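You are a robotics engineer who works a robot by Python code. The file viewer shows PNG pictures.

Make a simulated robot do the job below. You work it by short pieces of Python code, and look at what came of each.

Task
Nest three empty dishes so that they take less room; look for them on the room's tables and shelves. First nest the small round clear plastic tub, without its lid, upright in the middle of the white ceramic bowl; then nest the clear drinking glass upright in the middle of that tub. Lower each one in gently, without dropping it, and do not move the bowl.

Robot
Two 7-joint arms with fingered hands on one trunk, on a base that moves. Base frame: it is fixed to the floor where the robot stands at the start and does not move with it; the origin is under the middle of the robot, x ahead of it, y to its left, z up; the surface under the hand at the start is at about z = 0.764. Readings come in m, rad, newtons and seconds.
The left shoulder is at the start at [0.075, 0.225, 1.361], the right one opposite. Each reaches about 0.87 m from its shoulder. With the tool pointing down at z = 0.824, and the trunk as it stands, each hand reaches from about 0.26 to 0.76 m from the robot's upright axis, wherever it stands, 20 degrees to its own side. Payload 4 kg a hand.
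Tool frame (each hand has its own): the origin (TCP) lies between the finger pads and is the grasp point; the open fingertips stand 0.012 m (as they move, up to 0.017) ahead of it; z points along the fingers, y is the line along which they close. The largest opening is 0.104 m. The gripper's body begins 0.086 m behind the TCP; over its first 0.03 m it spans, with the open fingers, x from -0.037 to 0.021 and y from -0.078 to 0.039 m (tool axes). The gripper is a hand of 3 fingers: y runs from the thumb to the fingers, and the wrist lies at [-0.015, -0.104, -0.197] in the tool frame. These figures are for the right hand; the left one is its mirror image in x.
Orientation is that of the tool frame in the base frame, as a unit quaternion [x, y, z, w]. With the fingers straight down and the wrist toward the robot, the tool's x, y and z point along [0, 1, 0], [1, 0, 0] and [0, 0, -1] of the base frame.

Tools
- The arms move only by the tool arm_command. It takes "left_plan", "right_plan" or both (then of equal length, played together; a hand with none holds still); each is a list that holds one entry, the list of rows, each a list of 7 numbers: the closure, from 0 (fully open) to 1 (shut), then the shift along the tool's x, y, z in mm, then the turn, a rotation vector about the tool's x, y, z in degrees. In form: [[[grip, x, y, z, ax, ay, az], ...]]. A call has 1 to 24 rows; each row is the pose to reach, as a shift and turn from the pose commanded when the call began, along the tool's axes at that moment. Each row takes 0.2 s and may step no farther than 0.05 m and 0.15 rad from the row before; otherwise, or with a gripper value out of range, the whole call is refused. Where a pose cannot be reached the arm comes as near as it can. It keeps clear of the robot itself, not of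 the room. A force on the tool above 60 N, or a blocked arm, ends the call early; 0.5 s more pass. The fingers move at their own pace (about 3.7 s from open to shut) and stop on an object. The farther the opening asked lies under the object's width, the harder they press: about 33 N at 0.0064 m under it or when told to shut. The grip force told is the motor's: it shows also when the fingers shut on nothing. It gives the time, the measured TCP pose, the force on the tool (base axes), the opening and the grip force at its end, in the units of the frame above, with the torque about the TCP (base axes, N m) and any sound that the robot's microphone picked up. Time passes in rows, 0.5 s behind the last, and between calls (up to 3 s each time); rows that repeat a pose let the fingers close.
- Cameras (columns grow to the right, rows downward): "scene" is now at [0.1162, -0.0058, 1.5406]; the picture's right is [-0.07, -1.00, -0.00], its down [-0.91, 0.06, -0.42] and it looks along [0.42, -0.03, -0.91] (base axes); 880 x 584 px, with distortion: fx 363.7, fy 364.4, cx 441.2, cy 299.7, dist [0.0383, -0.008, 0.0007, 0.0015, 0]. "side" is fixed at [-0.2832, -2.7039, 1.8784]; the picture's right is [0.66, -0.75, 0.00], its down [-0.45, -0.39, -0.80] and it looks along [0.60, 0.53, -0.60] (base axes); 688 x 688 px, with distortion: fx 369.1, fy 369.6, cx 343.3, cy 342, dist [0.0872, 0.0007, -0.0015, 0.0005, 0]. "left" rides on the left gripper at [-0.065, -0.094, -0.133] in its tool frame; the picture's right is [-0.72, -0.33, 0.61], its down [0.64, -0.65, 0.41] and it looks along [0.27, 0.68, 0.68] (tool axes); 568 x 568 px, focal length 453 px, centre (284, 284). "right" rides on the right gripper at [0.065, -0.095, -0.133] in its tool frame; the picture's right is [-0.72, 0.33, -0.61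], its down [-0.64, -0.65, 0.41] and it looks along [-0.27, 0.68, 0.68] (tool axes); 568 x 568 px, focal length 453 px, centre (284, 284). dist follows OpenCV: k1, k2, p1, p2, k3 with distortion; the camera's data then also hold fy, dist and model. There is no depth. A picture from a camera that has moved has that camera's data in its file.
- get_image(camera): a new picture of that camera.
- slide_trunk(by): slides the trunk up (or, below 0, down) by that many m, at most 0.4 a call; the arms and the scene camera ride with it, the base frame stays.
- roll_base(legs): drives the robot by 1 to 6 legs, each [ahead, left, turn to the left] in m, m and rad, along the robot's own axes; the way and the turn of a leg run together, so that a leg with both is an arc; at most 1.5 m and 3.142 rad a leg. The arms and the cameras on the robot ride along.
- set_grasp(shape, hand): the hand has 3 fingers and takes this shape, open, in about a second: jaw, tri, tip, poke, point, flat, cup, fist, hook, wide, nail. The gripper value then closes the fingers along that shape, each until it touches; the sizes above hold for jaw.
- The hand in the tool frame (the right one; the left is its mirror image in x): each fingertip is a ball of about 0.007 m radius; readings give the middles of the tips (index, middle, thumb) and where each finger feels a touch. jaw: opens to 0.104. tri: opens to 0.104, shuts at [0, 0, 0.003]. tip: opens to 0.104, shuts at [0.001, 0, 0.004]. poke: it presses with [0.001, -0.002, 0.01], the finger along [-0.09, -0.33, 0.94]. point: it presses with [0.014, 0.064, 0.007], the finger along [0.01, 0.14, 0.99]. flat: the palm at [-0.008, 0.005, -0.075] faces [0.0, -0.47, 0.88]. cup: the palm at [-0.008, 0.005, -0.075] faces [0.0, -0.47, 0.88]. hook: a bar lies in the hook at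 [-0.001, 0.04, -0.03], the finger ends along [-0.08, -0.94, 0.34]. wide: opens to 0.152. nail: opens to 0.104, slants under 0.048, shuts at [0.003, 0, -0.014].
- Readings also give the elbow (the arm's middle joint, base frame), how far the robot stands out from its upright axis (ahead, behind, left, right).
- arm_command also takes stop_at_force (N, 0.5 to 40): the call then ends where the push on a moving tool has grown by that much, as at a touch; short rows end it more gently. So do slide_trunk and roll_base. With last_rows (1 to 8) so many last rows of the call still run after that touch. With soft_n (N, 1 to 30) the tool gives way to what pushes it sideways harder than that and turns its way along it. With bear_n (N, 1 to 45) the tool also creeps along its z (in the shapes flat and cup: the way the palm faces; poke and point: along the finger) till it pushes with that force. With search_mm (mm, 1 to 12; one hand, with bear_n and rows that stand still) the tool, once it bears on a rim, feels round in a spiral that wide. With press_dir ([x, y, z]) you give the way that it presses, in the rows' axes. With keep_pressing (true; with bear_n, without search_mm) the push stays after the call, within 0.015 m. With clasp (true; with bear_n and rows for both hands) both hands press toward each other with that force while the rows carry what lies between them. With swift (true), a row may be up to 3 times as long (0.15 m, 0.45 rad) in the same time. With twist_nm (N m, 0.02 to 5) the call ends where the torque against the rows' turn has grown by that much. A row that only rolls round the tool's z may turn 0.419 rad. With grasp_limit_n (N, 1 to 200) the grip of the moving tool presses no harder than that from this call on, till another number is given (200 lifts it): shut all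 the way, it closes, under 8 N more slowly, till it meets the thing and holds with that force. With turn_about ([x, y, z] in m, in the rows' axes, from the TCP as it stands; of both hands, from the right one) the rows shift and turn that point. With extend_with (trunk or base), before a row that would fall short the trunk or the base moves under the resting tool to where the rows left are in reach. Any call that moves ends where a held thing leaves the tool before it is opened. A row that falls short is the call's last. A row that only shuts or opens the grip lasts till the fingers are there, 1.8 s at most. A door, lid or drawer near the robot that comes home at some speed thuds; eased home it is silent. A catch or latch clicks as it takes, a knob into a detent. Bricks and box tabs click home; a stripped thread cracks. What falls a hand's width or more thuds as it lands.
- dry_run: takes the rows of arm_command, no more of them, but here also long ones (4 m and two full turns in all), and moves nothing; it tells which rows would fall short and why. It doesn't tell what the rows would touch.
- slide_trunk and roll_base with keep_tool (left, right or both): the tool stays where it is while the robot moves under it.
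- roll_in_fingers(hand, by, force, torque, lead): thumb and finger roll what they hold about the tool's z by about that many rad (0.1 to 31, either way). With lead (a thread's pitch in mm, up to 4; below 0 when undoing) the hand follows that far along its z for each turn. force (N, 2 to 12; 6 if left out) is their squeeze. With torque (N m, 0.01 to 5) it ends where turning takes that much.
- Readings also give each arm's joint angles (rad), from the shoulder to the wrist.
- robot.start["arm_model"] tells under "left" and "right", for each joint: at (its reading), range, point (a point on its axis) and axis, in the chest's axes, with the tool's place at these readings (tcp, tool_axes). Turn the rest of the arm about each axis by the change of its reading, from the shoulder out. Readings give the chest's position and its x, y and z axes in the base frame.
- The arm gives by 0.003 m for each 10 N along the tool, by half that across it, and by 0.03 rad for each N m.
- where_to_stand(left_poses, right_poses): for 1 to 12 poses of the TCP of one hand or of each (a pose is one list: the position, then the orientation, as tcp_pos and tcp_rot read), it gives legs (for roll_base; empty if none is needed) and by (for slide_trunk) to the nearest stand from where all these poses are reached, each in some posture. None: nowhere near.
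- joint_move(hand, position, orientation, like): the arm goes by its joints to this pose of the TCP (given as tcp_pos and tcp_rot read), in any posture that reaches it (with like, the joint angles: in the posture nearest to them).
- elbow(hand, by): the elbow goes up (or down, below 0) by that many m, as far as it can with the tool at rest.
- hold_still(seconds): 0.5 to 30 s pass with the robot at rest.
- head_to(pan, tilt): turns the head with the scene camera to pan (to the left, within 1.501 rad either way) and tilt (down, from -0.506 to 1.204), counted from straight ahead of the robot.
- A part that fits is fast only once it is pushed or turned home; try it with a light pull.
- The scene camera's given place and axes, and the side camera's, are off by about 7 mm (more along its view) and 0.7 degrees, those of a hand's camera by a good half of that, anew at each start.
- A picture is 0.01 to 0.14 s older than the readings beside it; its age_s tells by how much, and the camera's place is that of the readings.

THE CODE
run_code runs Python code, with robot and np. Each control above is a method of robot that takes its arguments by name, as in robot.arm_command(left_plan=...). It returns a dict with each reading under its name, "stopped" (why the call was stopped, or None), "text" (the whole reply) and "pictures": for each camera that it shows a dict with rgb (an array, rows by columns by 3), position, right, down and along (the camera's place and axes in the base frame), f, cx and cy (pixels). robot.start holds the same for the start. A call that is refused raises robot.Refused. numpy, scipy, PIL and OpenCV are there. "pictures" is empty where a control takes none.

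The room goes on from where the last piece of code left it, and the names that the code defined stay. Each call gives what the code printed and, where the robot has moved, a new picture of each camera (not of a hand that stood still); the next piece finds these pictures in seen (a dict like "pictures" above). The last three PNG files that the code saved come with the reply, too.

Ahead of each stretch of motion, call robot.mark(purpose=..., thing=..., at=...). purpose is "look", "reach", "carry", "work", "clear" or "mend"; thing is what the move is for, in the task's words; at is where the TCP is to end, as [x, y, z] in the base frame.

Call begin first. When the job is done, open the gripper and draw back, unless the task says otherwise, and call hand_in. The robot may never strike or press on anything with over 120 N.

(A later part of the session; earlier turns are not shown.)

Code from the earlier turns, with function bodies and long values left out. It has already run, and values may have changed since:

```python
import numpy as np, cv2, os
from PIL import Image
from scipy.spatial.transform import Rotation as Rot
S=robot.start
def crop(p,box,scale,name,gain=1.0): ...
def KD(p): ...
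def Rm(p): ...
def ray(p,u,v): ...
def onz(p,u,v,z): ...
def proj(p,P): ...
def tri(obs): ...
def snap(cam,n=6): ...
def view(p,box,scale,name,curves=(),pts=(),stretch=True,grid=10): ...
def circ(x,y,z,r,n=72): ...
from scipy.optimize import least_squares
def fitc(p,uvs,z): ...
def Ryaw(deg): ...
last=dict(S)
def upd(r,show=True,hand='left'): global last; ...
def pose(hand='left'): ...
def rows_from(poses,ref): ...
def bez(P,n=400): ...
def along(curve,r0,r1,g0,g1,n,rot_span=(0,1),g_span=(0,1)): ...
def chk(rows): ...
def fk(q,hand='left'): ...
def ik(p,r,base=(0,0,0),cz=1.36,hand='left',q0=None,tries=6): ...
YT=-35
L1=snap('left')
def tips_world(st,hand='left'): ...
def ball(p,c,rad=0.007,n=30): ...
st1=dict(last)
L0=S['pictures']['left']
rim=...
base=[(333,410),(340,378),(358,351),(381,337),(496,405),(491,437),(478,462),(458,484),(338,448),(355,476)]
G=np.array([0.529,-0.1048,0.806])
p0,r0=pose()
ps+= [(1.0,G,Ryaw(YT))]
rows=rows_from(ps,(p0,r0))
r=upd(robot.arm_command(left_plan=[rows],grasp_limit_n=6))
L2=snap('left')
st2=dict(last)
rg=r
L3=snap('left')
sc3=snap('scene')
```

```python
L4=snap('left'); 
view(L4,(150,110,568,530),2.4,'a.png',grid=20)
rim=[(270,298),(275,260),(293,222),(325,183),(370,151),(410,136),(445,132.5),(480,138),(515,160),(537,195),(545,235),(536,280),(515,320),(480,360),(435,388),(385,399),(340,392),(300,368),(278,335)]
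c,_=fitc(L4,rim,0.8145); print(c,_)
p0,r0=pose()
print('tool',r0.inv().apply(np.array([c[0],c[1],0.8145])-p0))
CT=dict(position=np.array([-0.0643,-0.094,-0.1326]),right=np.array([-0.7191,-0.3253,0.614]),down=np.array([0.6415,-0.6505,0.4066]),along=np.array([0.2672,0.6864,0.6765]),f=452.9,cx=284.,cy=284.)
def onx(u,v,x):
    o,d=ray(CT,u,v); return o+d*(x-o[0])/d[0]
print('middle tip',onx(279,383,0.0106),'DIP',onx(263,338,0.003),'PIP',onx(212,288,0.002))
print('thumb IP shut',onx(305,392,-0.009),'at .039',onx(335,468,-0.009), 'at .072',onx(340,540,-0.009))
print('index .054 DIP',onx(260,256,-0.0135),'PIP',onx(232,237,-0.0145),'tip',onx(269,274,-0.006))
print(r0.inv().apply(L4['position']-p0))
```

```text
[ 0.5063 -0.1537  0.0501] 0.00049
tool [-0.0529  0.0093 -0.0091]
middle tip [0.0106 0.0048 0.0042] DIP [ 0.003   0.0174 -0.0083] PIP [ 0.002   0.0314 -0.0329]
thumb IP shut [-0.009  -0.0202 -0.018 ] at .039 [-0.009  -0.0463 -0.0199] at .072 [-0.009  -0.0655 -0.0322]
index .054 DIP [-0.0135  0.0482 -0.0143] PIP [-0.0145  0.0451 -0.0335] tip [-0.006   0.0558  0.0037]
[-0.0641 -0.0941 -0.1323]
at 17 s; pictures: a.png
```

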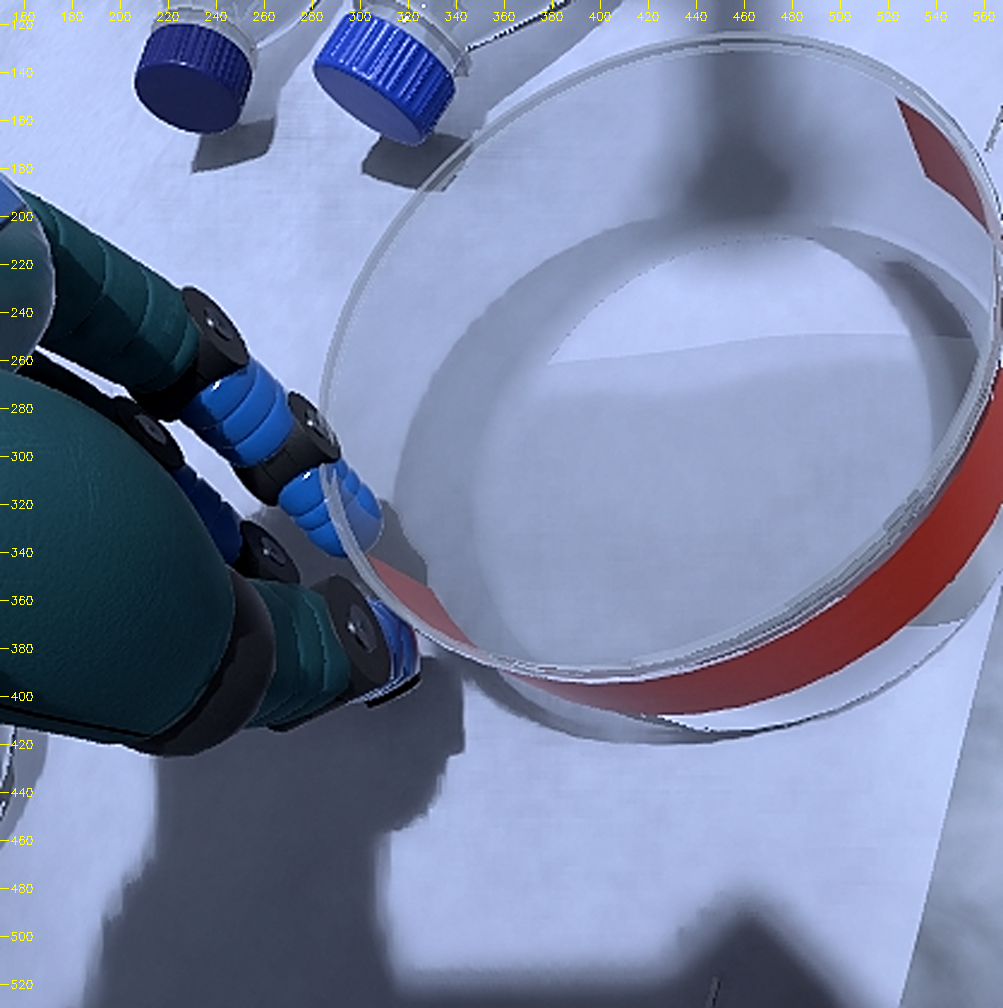

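```python
from scipy.ndimage import map_coordinates, gaussian_filter
L5=snap('left',8); sc5=snap('scene')
print(robot.dry_run(left_plan=[[[1,0,0,0,0,0,0]]])['text'])
print(L4['position'],L5['position'],L2['position'],L1['position'])
def unwrap(p,c,z,r0,r1,name,na=720,nr=120):
    a=np.linspace(0,2*np.pi,na,endpoint=False); rr=np.linspace(r1,r0,nr)
    A,Rr=np.meshgrid(a,rr); P=np.c_[(c[0]+Rr*np.cos(A)).ravel(),(c[1]+Rr*np.sin(A)).ravel(),np.full(A.size,z)]
    uv=proj(p,P); im=np.stack([map_coordinates(p['rgb'][...,k].astype(float),[uv[:,1],uv[:,0]],order=1) for k in range(3)],-1).reshape(nr,na,3)
    return im
view(L5,(150,100,568,520),2.4,'a.png',grid=20)
view(sc5,(420,210,540,320),8,'c.png')
u1=unwrap(L1,(0.5289,-0.1044),0.815,0.045,0.057,'',1000,240)
Image.fromarray(np.clip(u1*2,0,255).astype(np.uint8)).save('b.png')
```

```text
every row is in reach
left fingertips at the last pose, as now bent (base frame): [[0.542, -0.122, 0.802], [0.538, -0.098, 0.801], [0.526, -0.104, 0.802]]
[ 0.415  -0.1028  0.9373] [ 0.415  -0.1028  0.9373] [ 0.415  -0.1028  0.9372] [ 0.4111 -0.0956  0.9959]
at 17 s; pictures: scene, left, side, a.png, c.png, b.png
```

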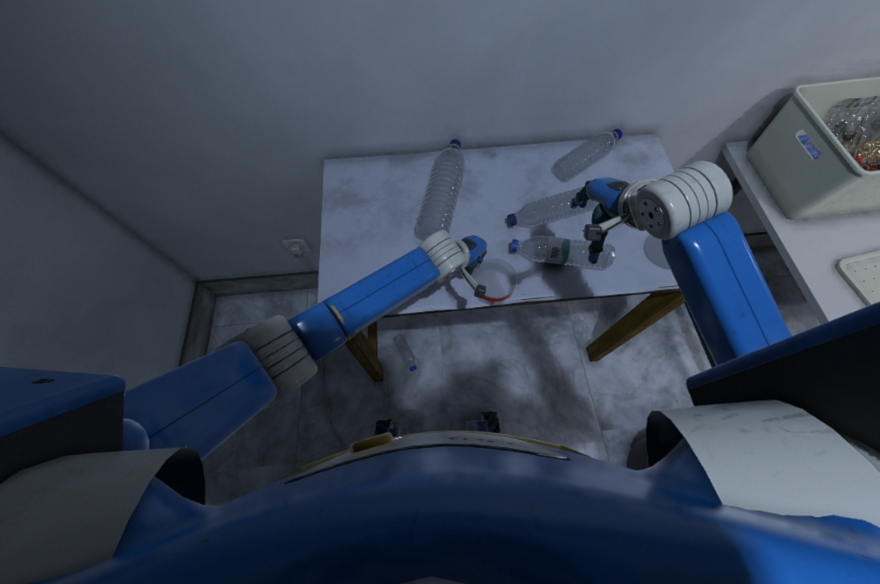

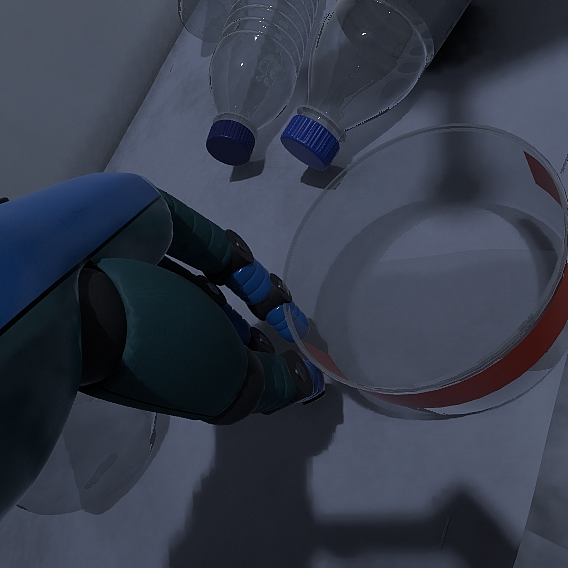

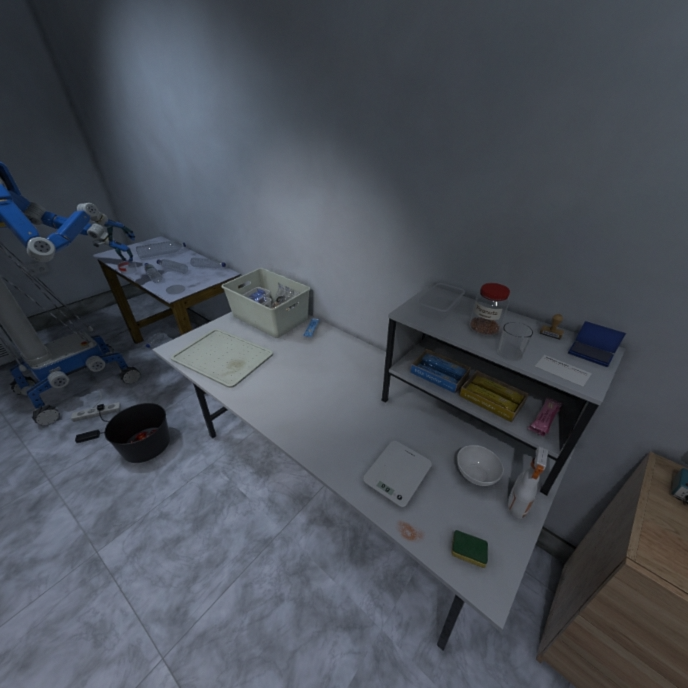

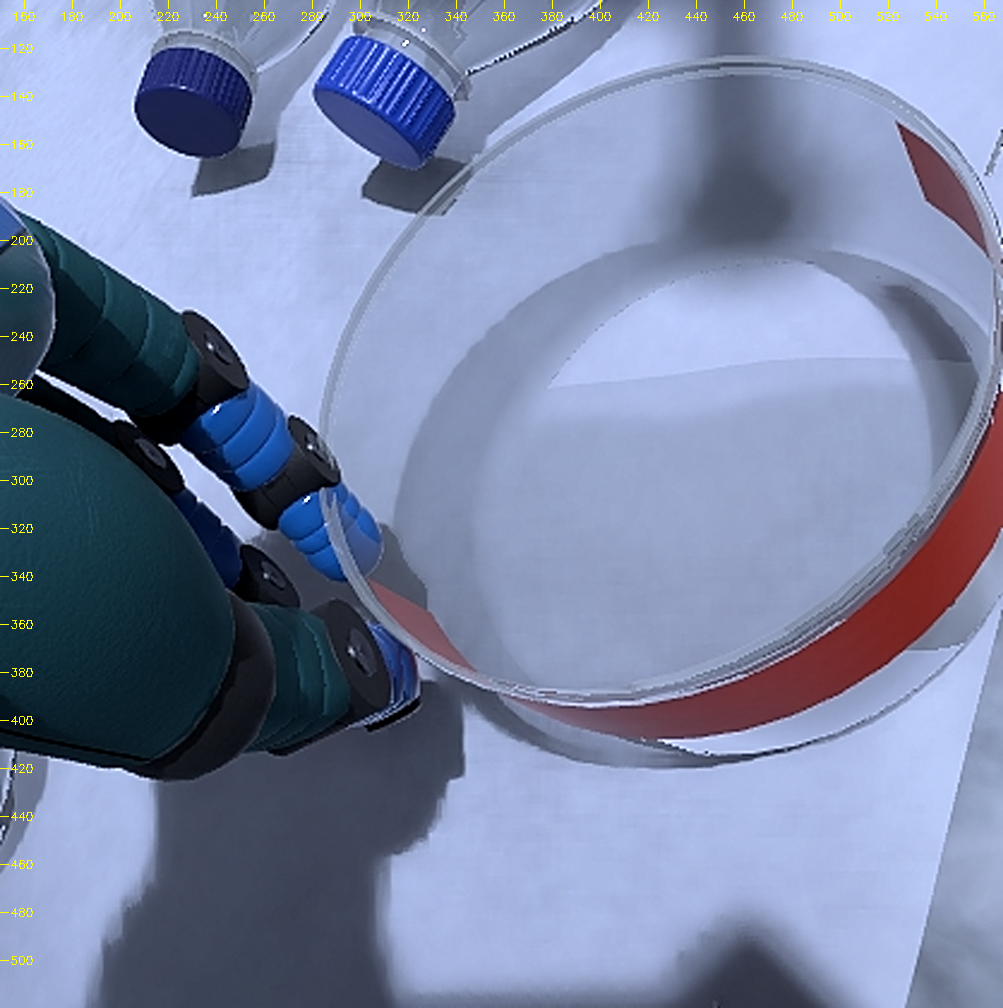

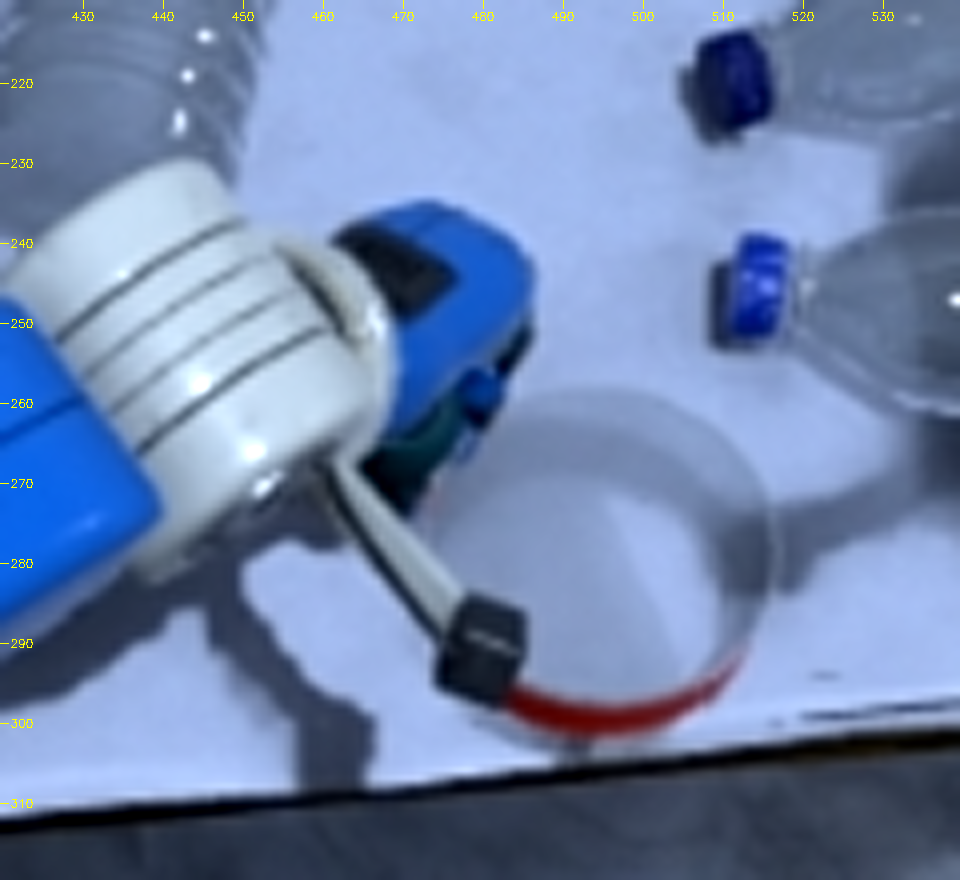

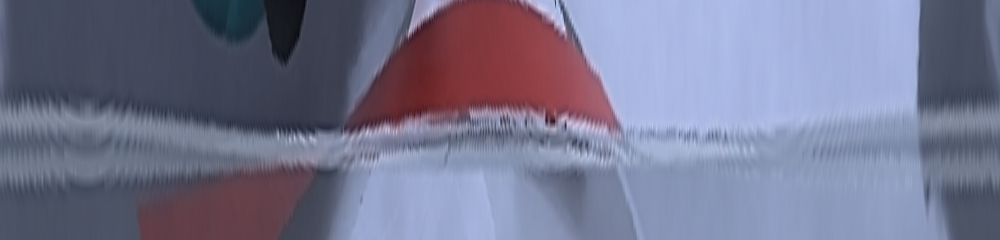

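```python
def vp(box,scale,pts): return [((x+.5)/scale-.5+box[0],(y+.5)/scale-.5+box[1]) for x,y in pts]
rim5=vp((150,100),2.4,[(326,430),(335,360),(372,280),(440,192),(540,115),(650,72),(750,62),(850,80),(930,128),(985,200),(995,320),(950,450),(850,570),(730,660),(580,697),(460,675),(380,615),(335,520)])
for z in (0.81,0.815,0.82): print(z,fitc(L5,rim5,z))
c5,_=fitc(L5,rim5,0.815)
u5=unwrap(L5,c5[:2],0.815,0.045,0.057,'',1000,240)
Image.fromarray(np.clip(np.vstack([u1,u5])*2,0,255).astype(np.uint8)).save('b.png')
# table height by aligning the table texture of two views
def ortho(p,x0,x1,y0,y1,z,res=0.0004):
    X,Y=np.meshgrid(np.arange(x1,x0,-res),np.arange(y1,y0,-res),indexing='ij')
    uv=proj(p,np.c_[X.ravel(),Y.ravel(),np.full(X.size,z)])
    return np.stack([map_coordinates(p['rgb'][...,k].astype(float),[uv[:,1],uv[:,0]],order=1) for k in range(3)],-1).reshape(*X.shape,3)
print('cap1',tri([(L1,361,186),(L5,310,142)]),'cap2',tri([(L1,283,179),(L5,230.5,142)]))
print('shadow corner',tri([(L1,277.5,210),(L5,230,180.7)]),tri([(L1,347,213),(L5,300,180)]))
print('edge',[onz(L5,*uv,0.764) for uv in [(540,420),(524,520)]],[onz(L1,*uv,0.764) for uv in [(565,462),(540,560)]])
```

```text
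0.81 (array([ 0.5049, -0.1597,  0.051 ]), 0.00055)
0.815 (array([ 0.5014, -0.1575,  0.049 ]), 0.00053)
0.82 (array([ 0.4979, -0.1552,  0.047 ]), 0.00051)
cap1 (array([ 0.5967, -0.2225,  0.7921]), [array([ 0.1, -0. ]), array([-0.1,  0. ])]) cap2 (array([ 0.6729, -0.2272,  0.7929]), [array([ 0.2, -0.1]), array([-0.1,  0.2])])
shadow corner (array([ 0.6985, -0.2154,  0.7643]), [array([ 0.2, -0.3]), array([-0.2,  0.3])]) (array([ 0.6243, -0.2167,  0.7643]), [array([-0.2,  0.3]), array([ 0.2, -0.4])])
edge [array([ 0.4578, -0.1233,  0.764 ]), array([ 0.4536, -0.0918,  0.764 ])] [array([ 0.4541, -0.1082,  0.764 ]), array([ 0.4525, -0.0681,  0.764 ])]
at 17 s; pictures: b.png
```

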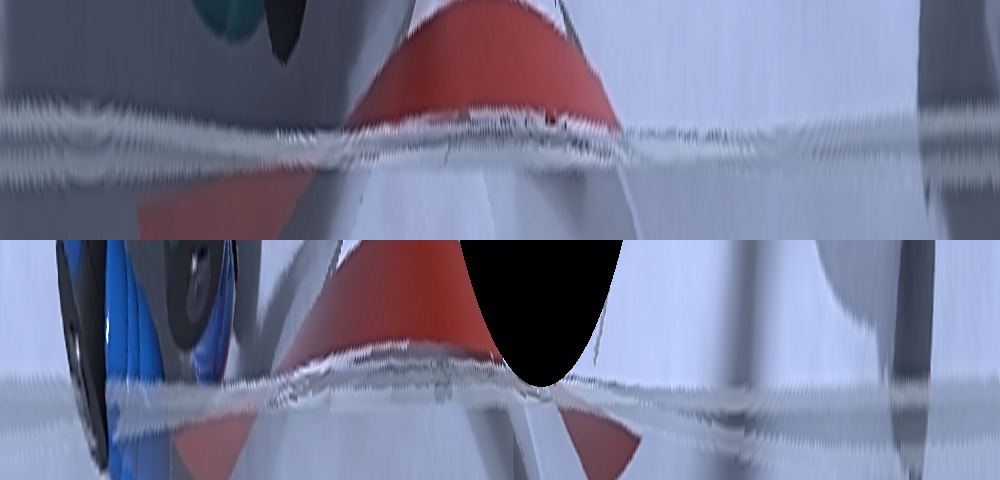

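```python
def Rt(yaw,pitch=0,roll=0): return Ryaw(yaw)*Rot.from_rotvec([-pitch,roll,0],degrees=True)
ct=np.array([0.502,-0.158]); YT=-42
dv=np.array([np.cos(np.radians(YT)),np.sin(np.radians(YT))])
G=np.r_[ct-0.049*dv,0.809]; G=G-0.001*Rt(YT).apply([1,0,0])
robot.mark(purpose='mend',thing='small round clear plastic tub',at=G.tolist())
p0,r0=pose()
away=r0.apply([0.006,0,0])
cv=bez([p0,p0+away+[0,0,0.03],p0+away+[0,0,0.048],G+[0,0,0.045],G+[0,0,0.03],G])
ps=along(cv,r0,Rt(YT,9),0.9,0.78,10,rot_span=(0.15,0.8),g_span=(0,0.2))
rows=rows_from(ps,(p0,r0)); chk(rows)
d=robot.dry_run(left_plan=[rows])['text']; print(d)
if 'every row' in d:
    r=upd(robot.arm_command(left_plan=[rows]))
    L6=snap('left'); st6=dict(last)
    view(L6,(130,150,480,500),2.8,'a.png',curves=[ball(L6,t) for t in tips_world(st6)]+[circ(*ct,0.814,0.0495)],grid=20)
```

```text
rows 10 max step mm 15.9 deg 2.26
every row is in reach
left fingertips at the last pose, as now bent (base frame): [[0.476, -0.144, 0.808], [0.475, -0.12, 0.806], [0.463, -0.125, 0.806]]
time_s: 19.8
left_tcp_pos: [0.4646, -0.1252, 0.8085]
left_tcp_rot: [0.91, 0.407, 0.034, 0.072]
left_contact_force: [0.9, -0.1, 0.6]
left_torque: [0.02, 0.02, -0.03]
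left_width: 0.0318
left_gripper_force: 0.1
left_shape: wide
left_fingertips: [[-0.006, 0.0247, 0.0033], [0.0125, 0.0225, 0.0044], [0.0004, -0.0252, 0.0035]]
left_joint angles: [0.365, 0.148, -1.021, 1.354, 0.026, -0.661, 0.496]
left_elbow: [0.2031, 0.2379, 1.0661]
left joints allow a turn about the tool's z of: [0.524, -0.524]
trunk travel left (down, up): [-0.775, 0.165]
robot x, y, heading: [0.0003, 0.0004, 0.001]
stands out: [0.56, 0.305, 0.313, 0.489]
chest position: [0.0023, -0.0024, 1.3583]
chest axes: [[1.0, 0.0, -0.0018], [0.0, 1.0, 0.0013], [0.0018, -0.0013, 1.0]]
head pan, tilt: [-0.066, 1.138]
at 20 s; pictures: scene, left, side, a.png
```

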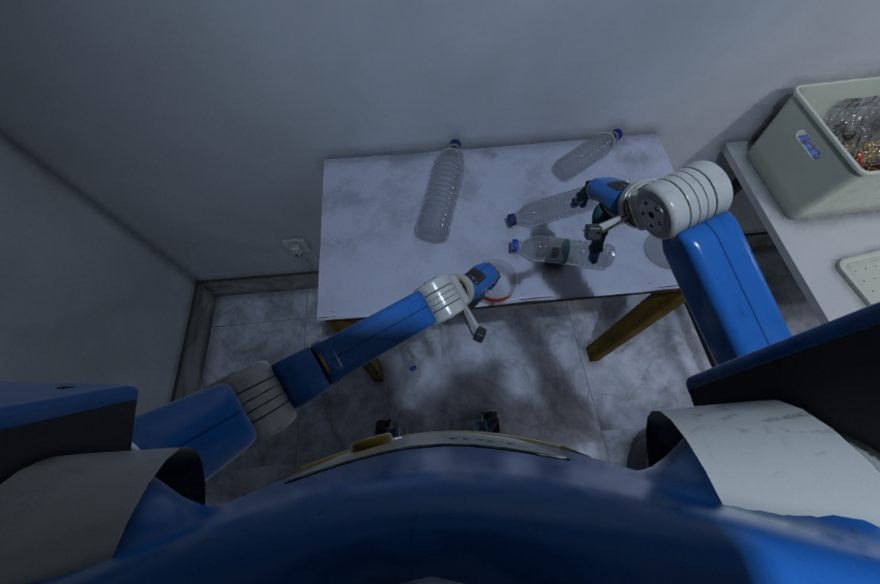

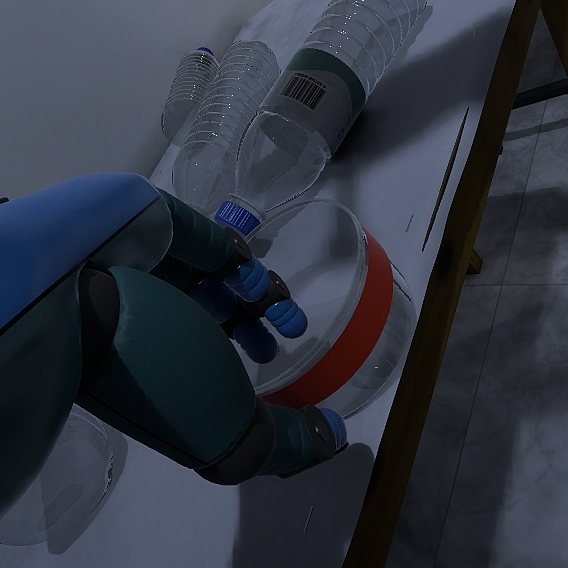

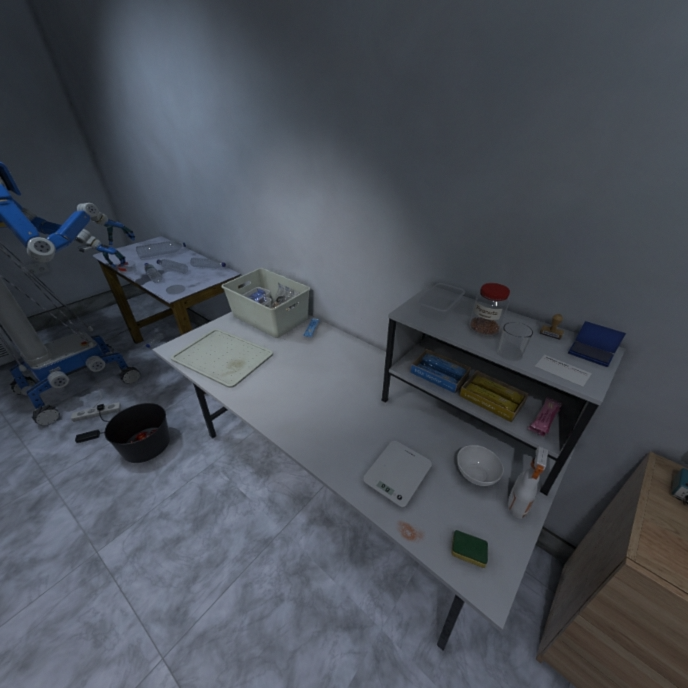

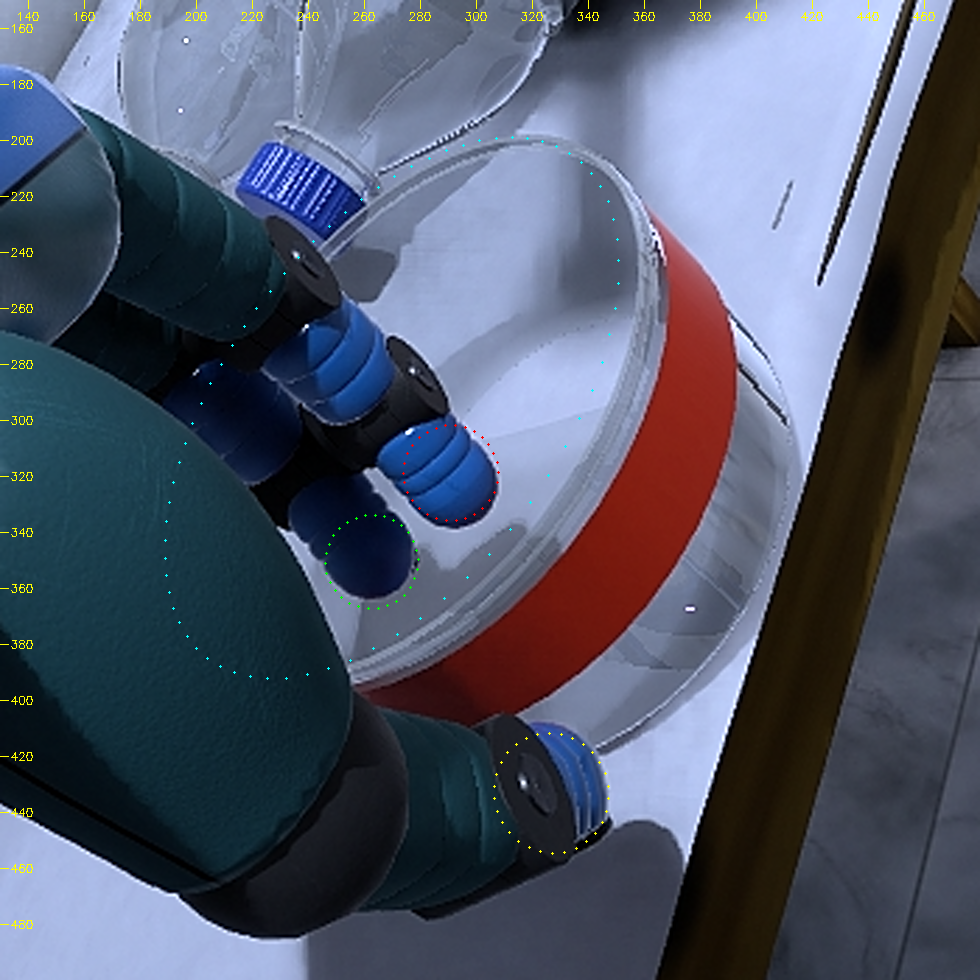

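```python
rim6=vp((130,150),2.8,[(332,243),(385,198),(450,160),(530,138),(590,156),(630,200),(648,260),(645,330),(622,420),(577,505),(510,580),(440,635),(365,672)])
for z in (0.805,0.81,0.815): print(z,fitc(L6,rim6,z))
base6=vp((130,150),2.8,[(797,450),(797,500),(778,570),(735,640),(680,697),(605,748),(450,385),(505,350),(590,320)])
print(fitc(L6,base6,0.7645))
base5=vp((150,100),2.4,[(550,385),(600,326),(660,286),(720,264),(960,648),(880,710),(760,753)])
print(fitc(L5,base5,0.7645))
def circres(p,uvs,C,r,n=None):
    n=np.array([0,0,1.]) if n is None else n
    a=np.cross(n,[1,0,0]);a/=np.linalg.norm(a);b=np.cross(n,a)
    t=np.linspace(0,2*np.pi,361)[:,None]; Q=proj(p,C+r*(a*np.cos(t)+b*np.sin(t)))
    out=[]
    for uv in uvs:
        i=np.argmin(np.linalg.norm((Q[:-1]+Q[1:])/2-uv,axis=1)); d=Q[i+1]-Q[i]; d/=np.linalg.norm(d)
        w=np.array(uv)-Q[i]; out.append(d[0]*w[1]-d[1]*w[0])
    return np.array(out)
s=least_squares(lambda q:np.r_[circres(L5,rim5,q[:3],q[3]),circres(L6,rim6,q[:3],q[3])],[0.502,-0.158,0.814,0.05],x_scale=0.001,diff_step=1e-4)
print(s.x,s.fun.round(1))
p0,r0=pose(); print(r0.inv().apply(L6['position']-p0))
print('marks',onz(L6,*vp((130,150),2.8,[(775,227)])[0],0.764),onz(L5,*vp((150,100),2.4,[(988,174)])[0],0.764))
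sc6=snap('scene')
view(sc6,(420,210,540,320),8,'c.png')
view(L6,(130,150,480,500),2.8,'a.png',curves=[circ(*s.x)],grid=20)
```

```text
0.805 (array([ 0.5082, -0.1618,  0.0531]), 0.00068)
0.81 (array([ 0.501 , -0.159 ,  0.0509]), 0.00065)
0.815 (array([ 0.4937, -0.1563,  0.0486]), 0.00063)
(array([ 0.5022, -0.1575,  0.0492]), 0.00207)
(array([ 0.5009, -0.1582,  0.0454]), 0.00054)
[ 0.5087 -0.1621  0.8045  0.0531] [-1.3  0.9  0.7  0.8  0.8 -0.2 -1.3 -0.8  0.5  3.2  0.5 -1.7 -3.5  0.9
  2.   1.6  0.1 -2.3  0.6  0.4  0.1  0.5 -1.4 -1.8 -0.8 -0.1  1.9  2.5
  0.7 -0.8 -1.9]
[-0.0637 -0.0935 -0.1315]
marks [ 0.4756 -0.2206  0.764 ] [ 0.4773 -0.2205  0.764 ]
at 20 s; pictures: c.png, a.png
```

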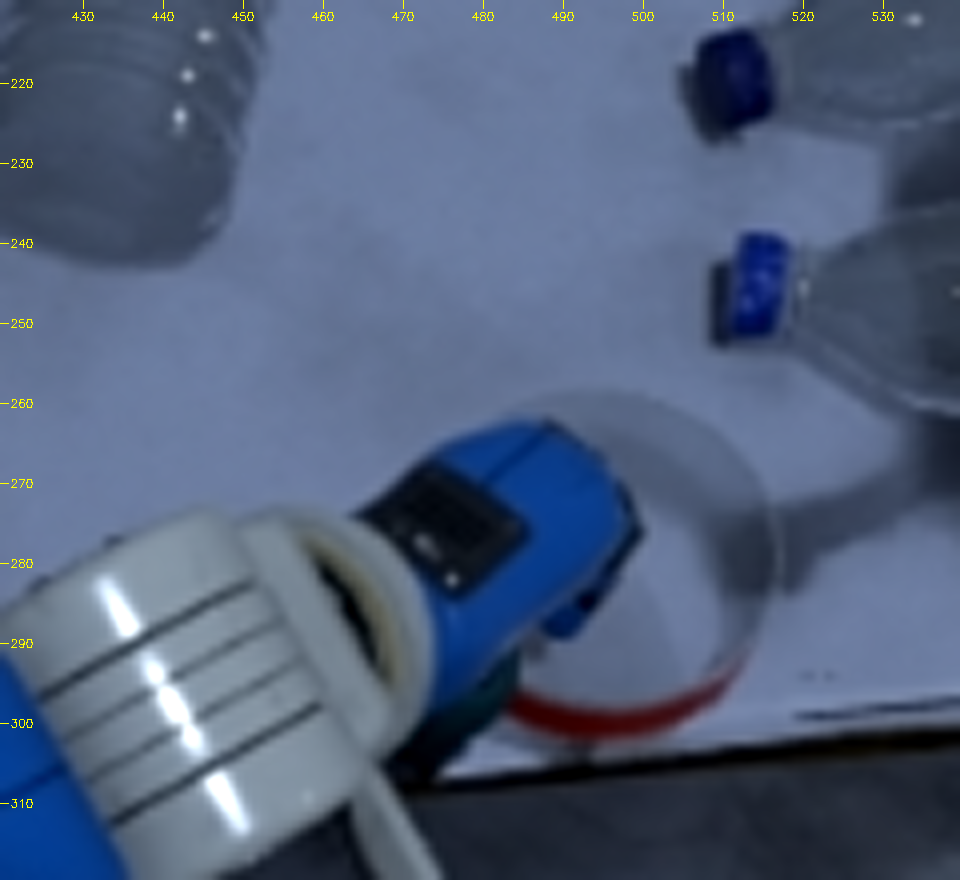

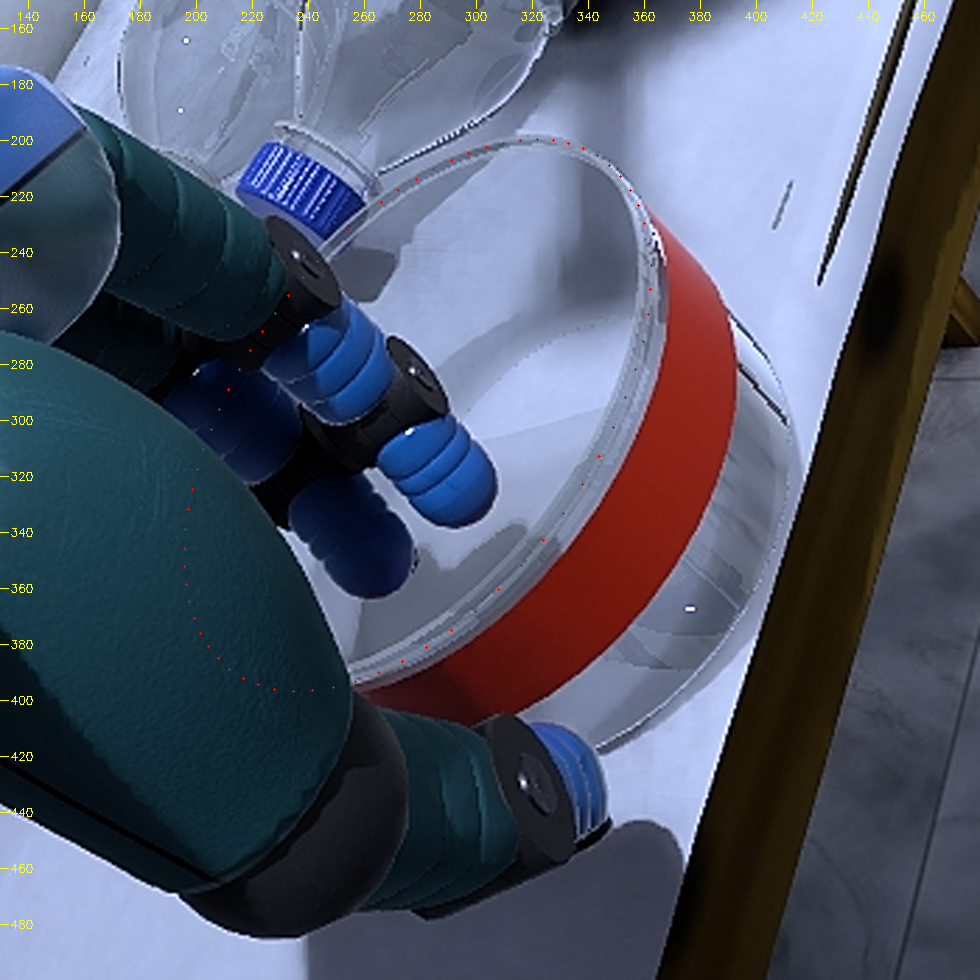

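```python
view(L6,(230,180,440,440),3.9,'a.png',curves=[circ(0.5009,-0.1582,0.7645,0.0454,120),circ(0.501,-0.159,0.81,0.0509,120)],grid=20)
view(L5,(270,110,568,430),3.2,'b.png',curves=[circ(0.5009,-0.1582,0.7645,0.0454,120),circ(0.501,-0.159,0.81,0.0509,120)],grid=20)
o=[ortho(p,0.43,0.60,-0.26,-0.02,0.764,0.0005) for p in (L1,L5,L6)]
Image.fromarray(np.clip((np.vstack(o)-30)*3,0,255).astype(np.uint8)).save('c.png')
```

```text
at 20 s; pictures: a.png, b.png, c.png
```

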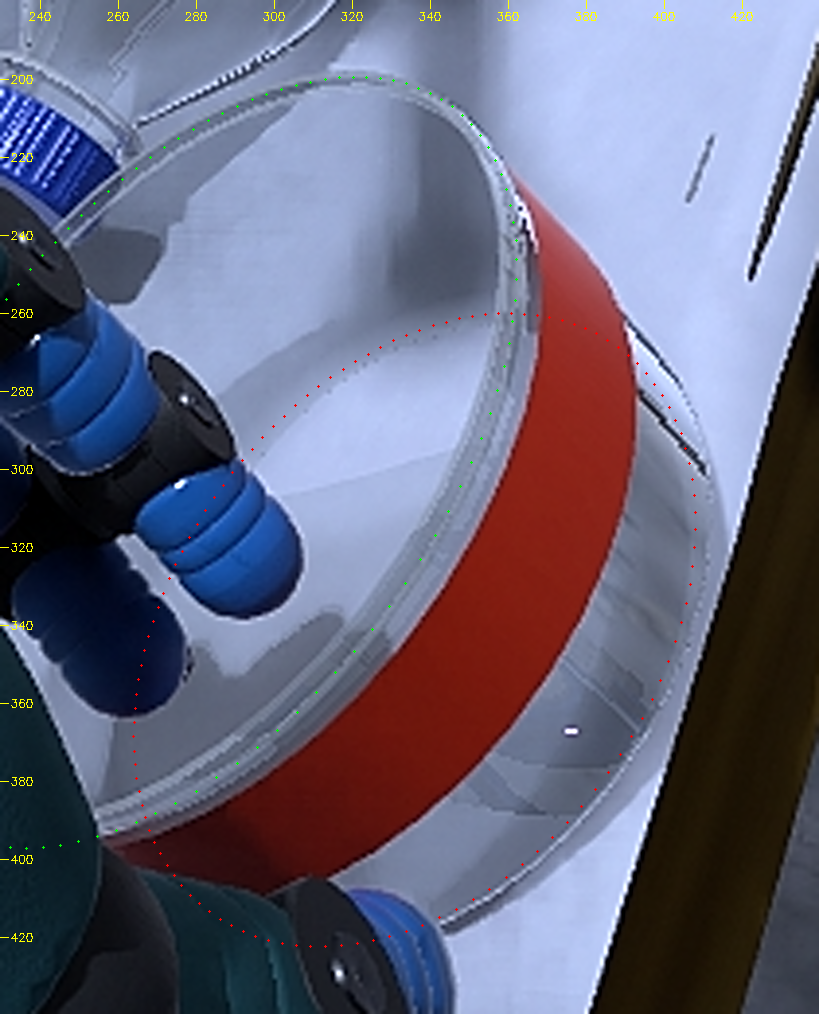

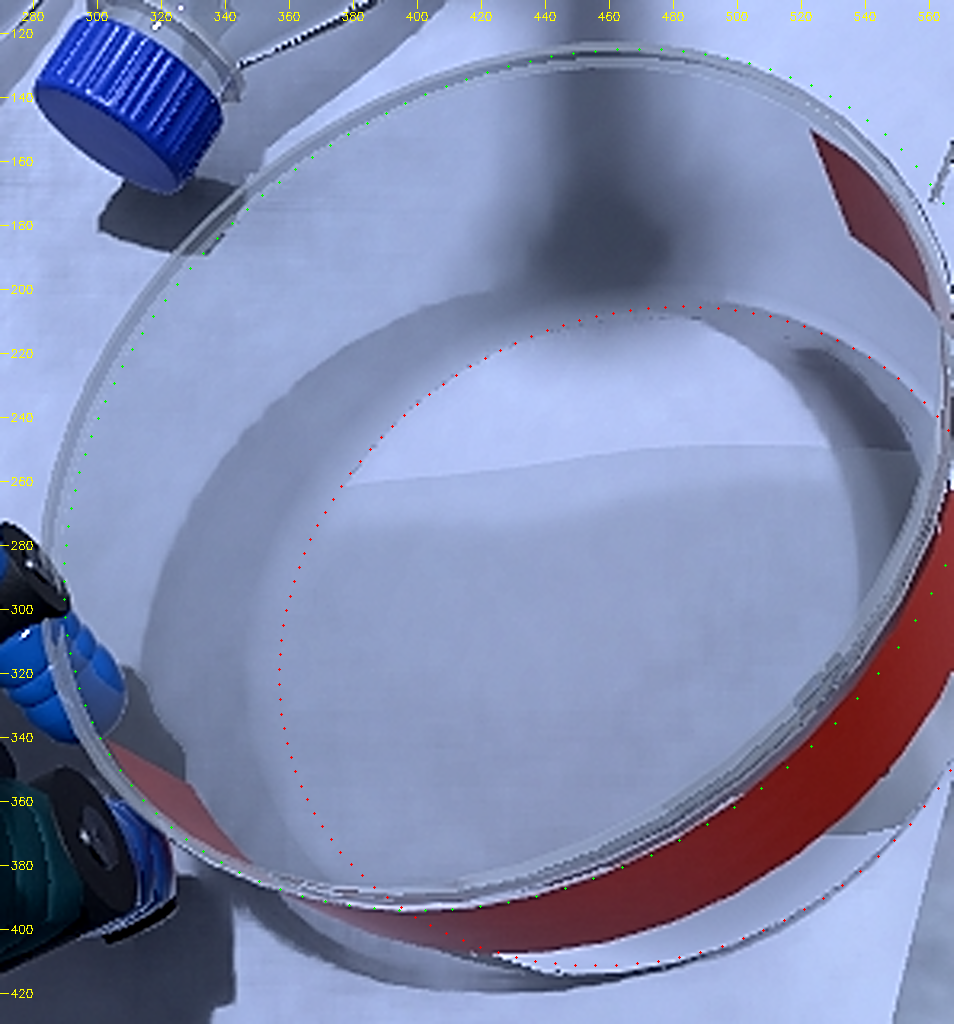

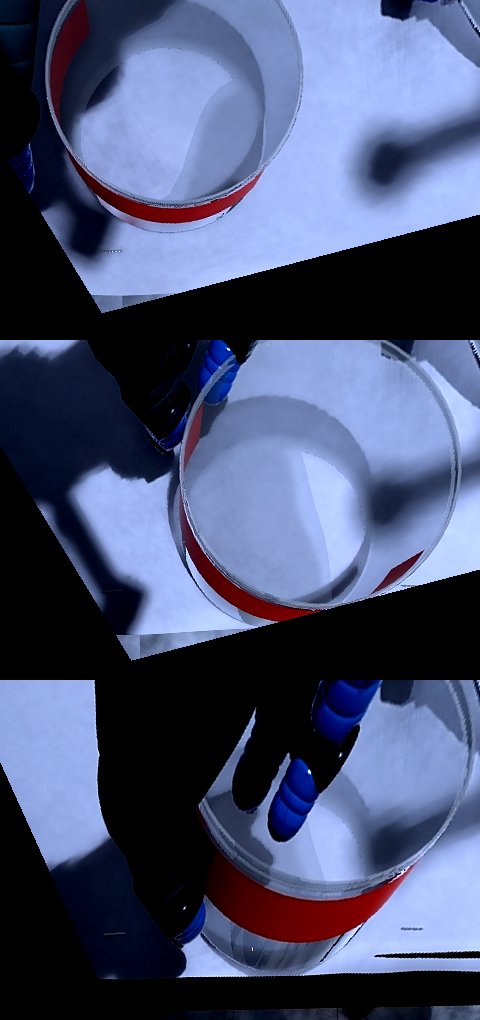

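```python
p0,r0=pose()
G=p0+[0,0,-0.002]
robot.mark(purpose='reach',thing='small round clear plastic tub',at=G.tolist())
rows=rows_from([(0.85,G,r0),(1.0,G,r0)],(p0,r0))
r=upd(robot.arm_command(left_plan=[rows],grasp_limit_n=10))
L7=snap('left',3); st7=dict(last)
view(L7,(130,150,480,500),2.8,'a.png',curves=[ball(L7,t) for t in tips_world(st7)]+[circ(0.501,-0.159,0.81,0.0509)],grid=20)
```

```text
time_s: 21.9
left_tcp_pos: [0.4649, -0.1245, 0.8075]
left_tcp_rot: [0.91, 0.407, 0.036, 0.073]
left_contact_force: [-0.2, 0.3, -0.4]
left_torque: [-0.01, -0.01, 0.02]
left_width: 0.0
left_gripper_force: 9.7
left_shape: wide
left_fingertips: [[-0.0074, 0.0074, 0.0037], [0.0108, 0.0078, 0.0044], [-0.001, -0.0075, 0.0034]]
left_touch: [[-0.0072, 0.0034, 0.0052], [0.012, 0.004, 0.0037], [-0.0002, -0.0017, 0.0046]]
left_joint angles: [0.365, 0.143, -1.021, 1.342, 0.024, -0.654, 0.497]
left_elbow: [0.2045, 0.234, 1.0655]
left joints allow a turn about the tool's z of: [0.524, -0.524]
trunk travel left (down, up): [-0.775, 0.165]
robot x, y, heading: [0.0003, 0.0004, 0.001]
stands out: [0.56, 0.305, 0.311, 0.489]
chest position: [0.0022, -0.0024, 1.3583]
chest axes: [[1.0, 0.0, -0.0017], [0.0, 1.0, 0.0013], [0.0017, -0.0013, 1.0]]
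head pan, tilt: [-0.066, 1.138]
at 22 s; pictures: scene, left, side, a.png
```

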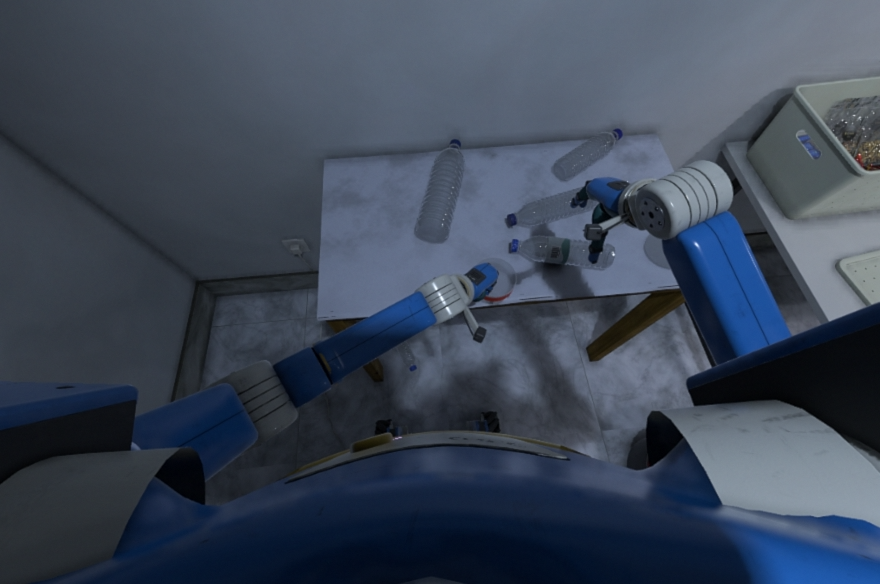

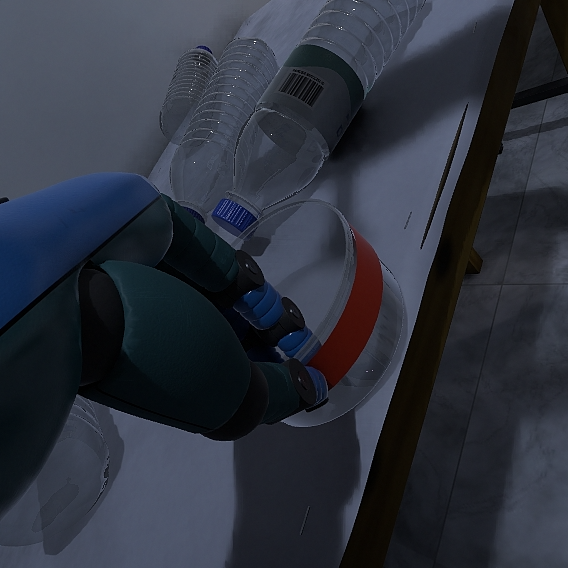

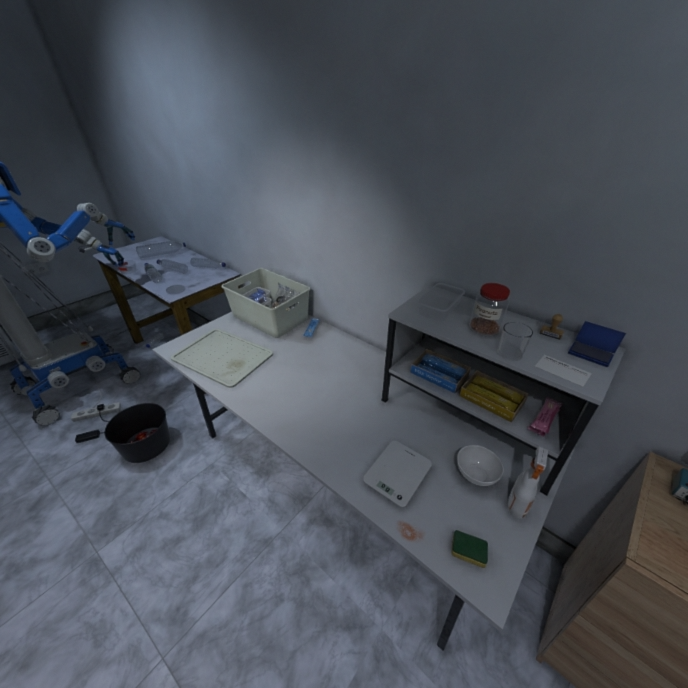

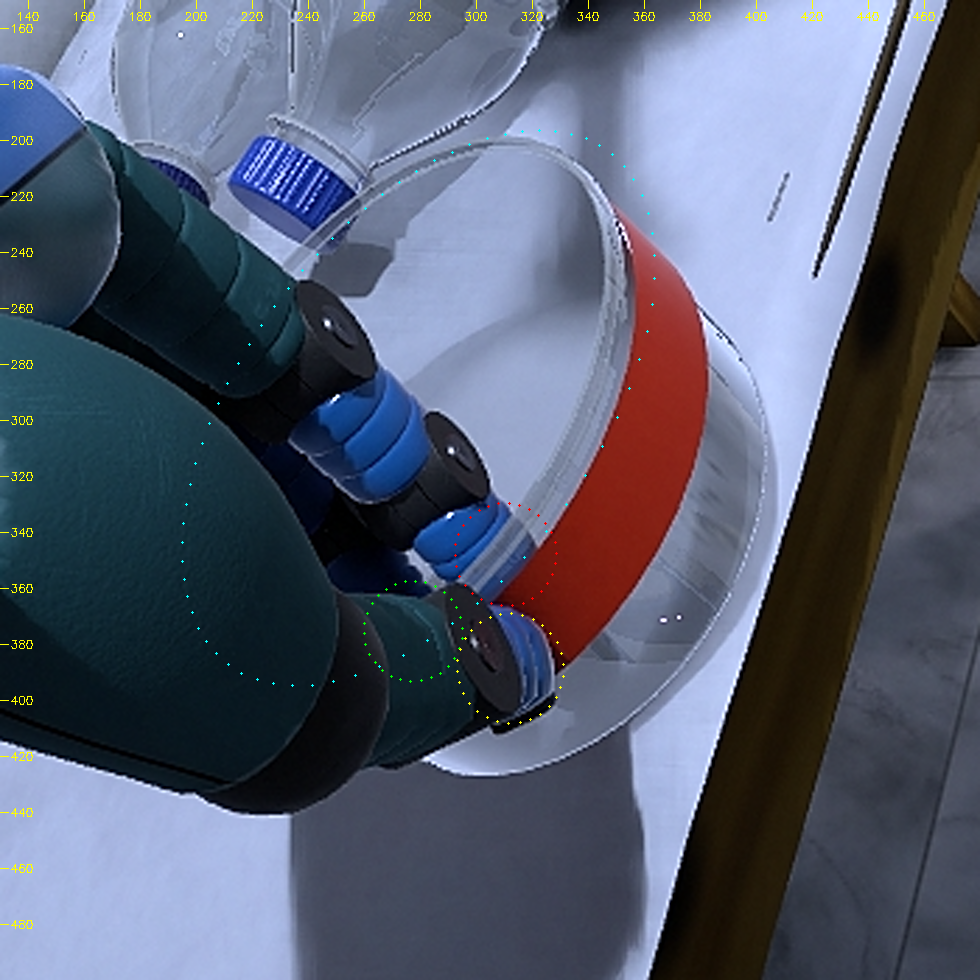

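```python
p0,r0=pose()
G=p0+[0.01,0.01,0.06]
robot.mark(purpose='carry',thing='small round clear plastic tub',at=G.tolist())
ps=along(bez([p0,p0+[0,0,0.04],G]),r0,r0,1,1,6)
r=upd(robot.arm_command(left_plan=[rows_from(ps,(p0,r0))]))
L8=snap('left',4); st8=dict(last)
view(L8,(130,150,480,500),2.8,'a.png',grid=20)
```

```text
time_s: 23.7
left_tcp_pos: [0.4764, -0.1172, 0.8664]
left_tcp_rot: [0.91, 0.407, 0.034, 0.072]
left_contact_force: [0.6, -0.1, -0.7]
left_torque: [-0.01, 0.03, 0.02]
left_width: 0.0
left_gripper_force: 9.8
left_shape: wide
left_fingertips: [[-0.0049, 0.0066, 0.0047], [0.0108, 0.0078, 0.0044], [-0.001, -0.0075, 0.0034]]
left_touch: [[-0.0058, 0.0026, 0.003], [0.0123, 0.0037, 0.0031], [0.0017, -0.0017, 0.0038]]
left_joint angles: [0.4, 0.215, -0.99, 1.55, 0.115, -0.82, 0.461]
left_elbow: [0.2169, 0.2572, 1.0755]
left joints allow a turn about the tool's z of: [2.269, -0.698]
trunk travel left (down, up): [-0.775, 0.165]
robot x, y, heading: [0.0003, 0.0004, 0.001]
stands out: [0.56, 0.305, 0.329, 0.489]
chest position: [0.0023, -0.0023, 1.3583]
chest axes: [[1.0, 0.0, -0.0018], [0.0, 1.0, 0.0012], [0.0018, -0.0012, 1.0]]
head pan, tilt: [-0.066, 1.138]
at 24 s; pictures: scene, left, side, a.png
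```

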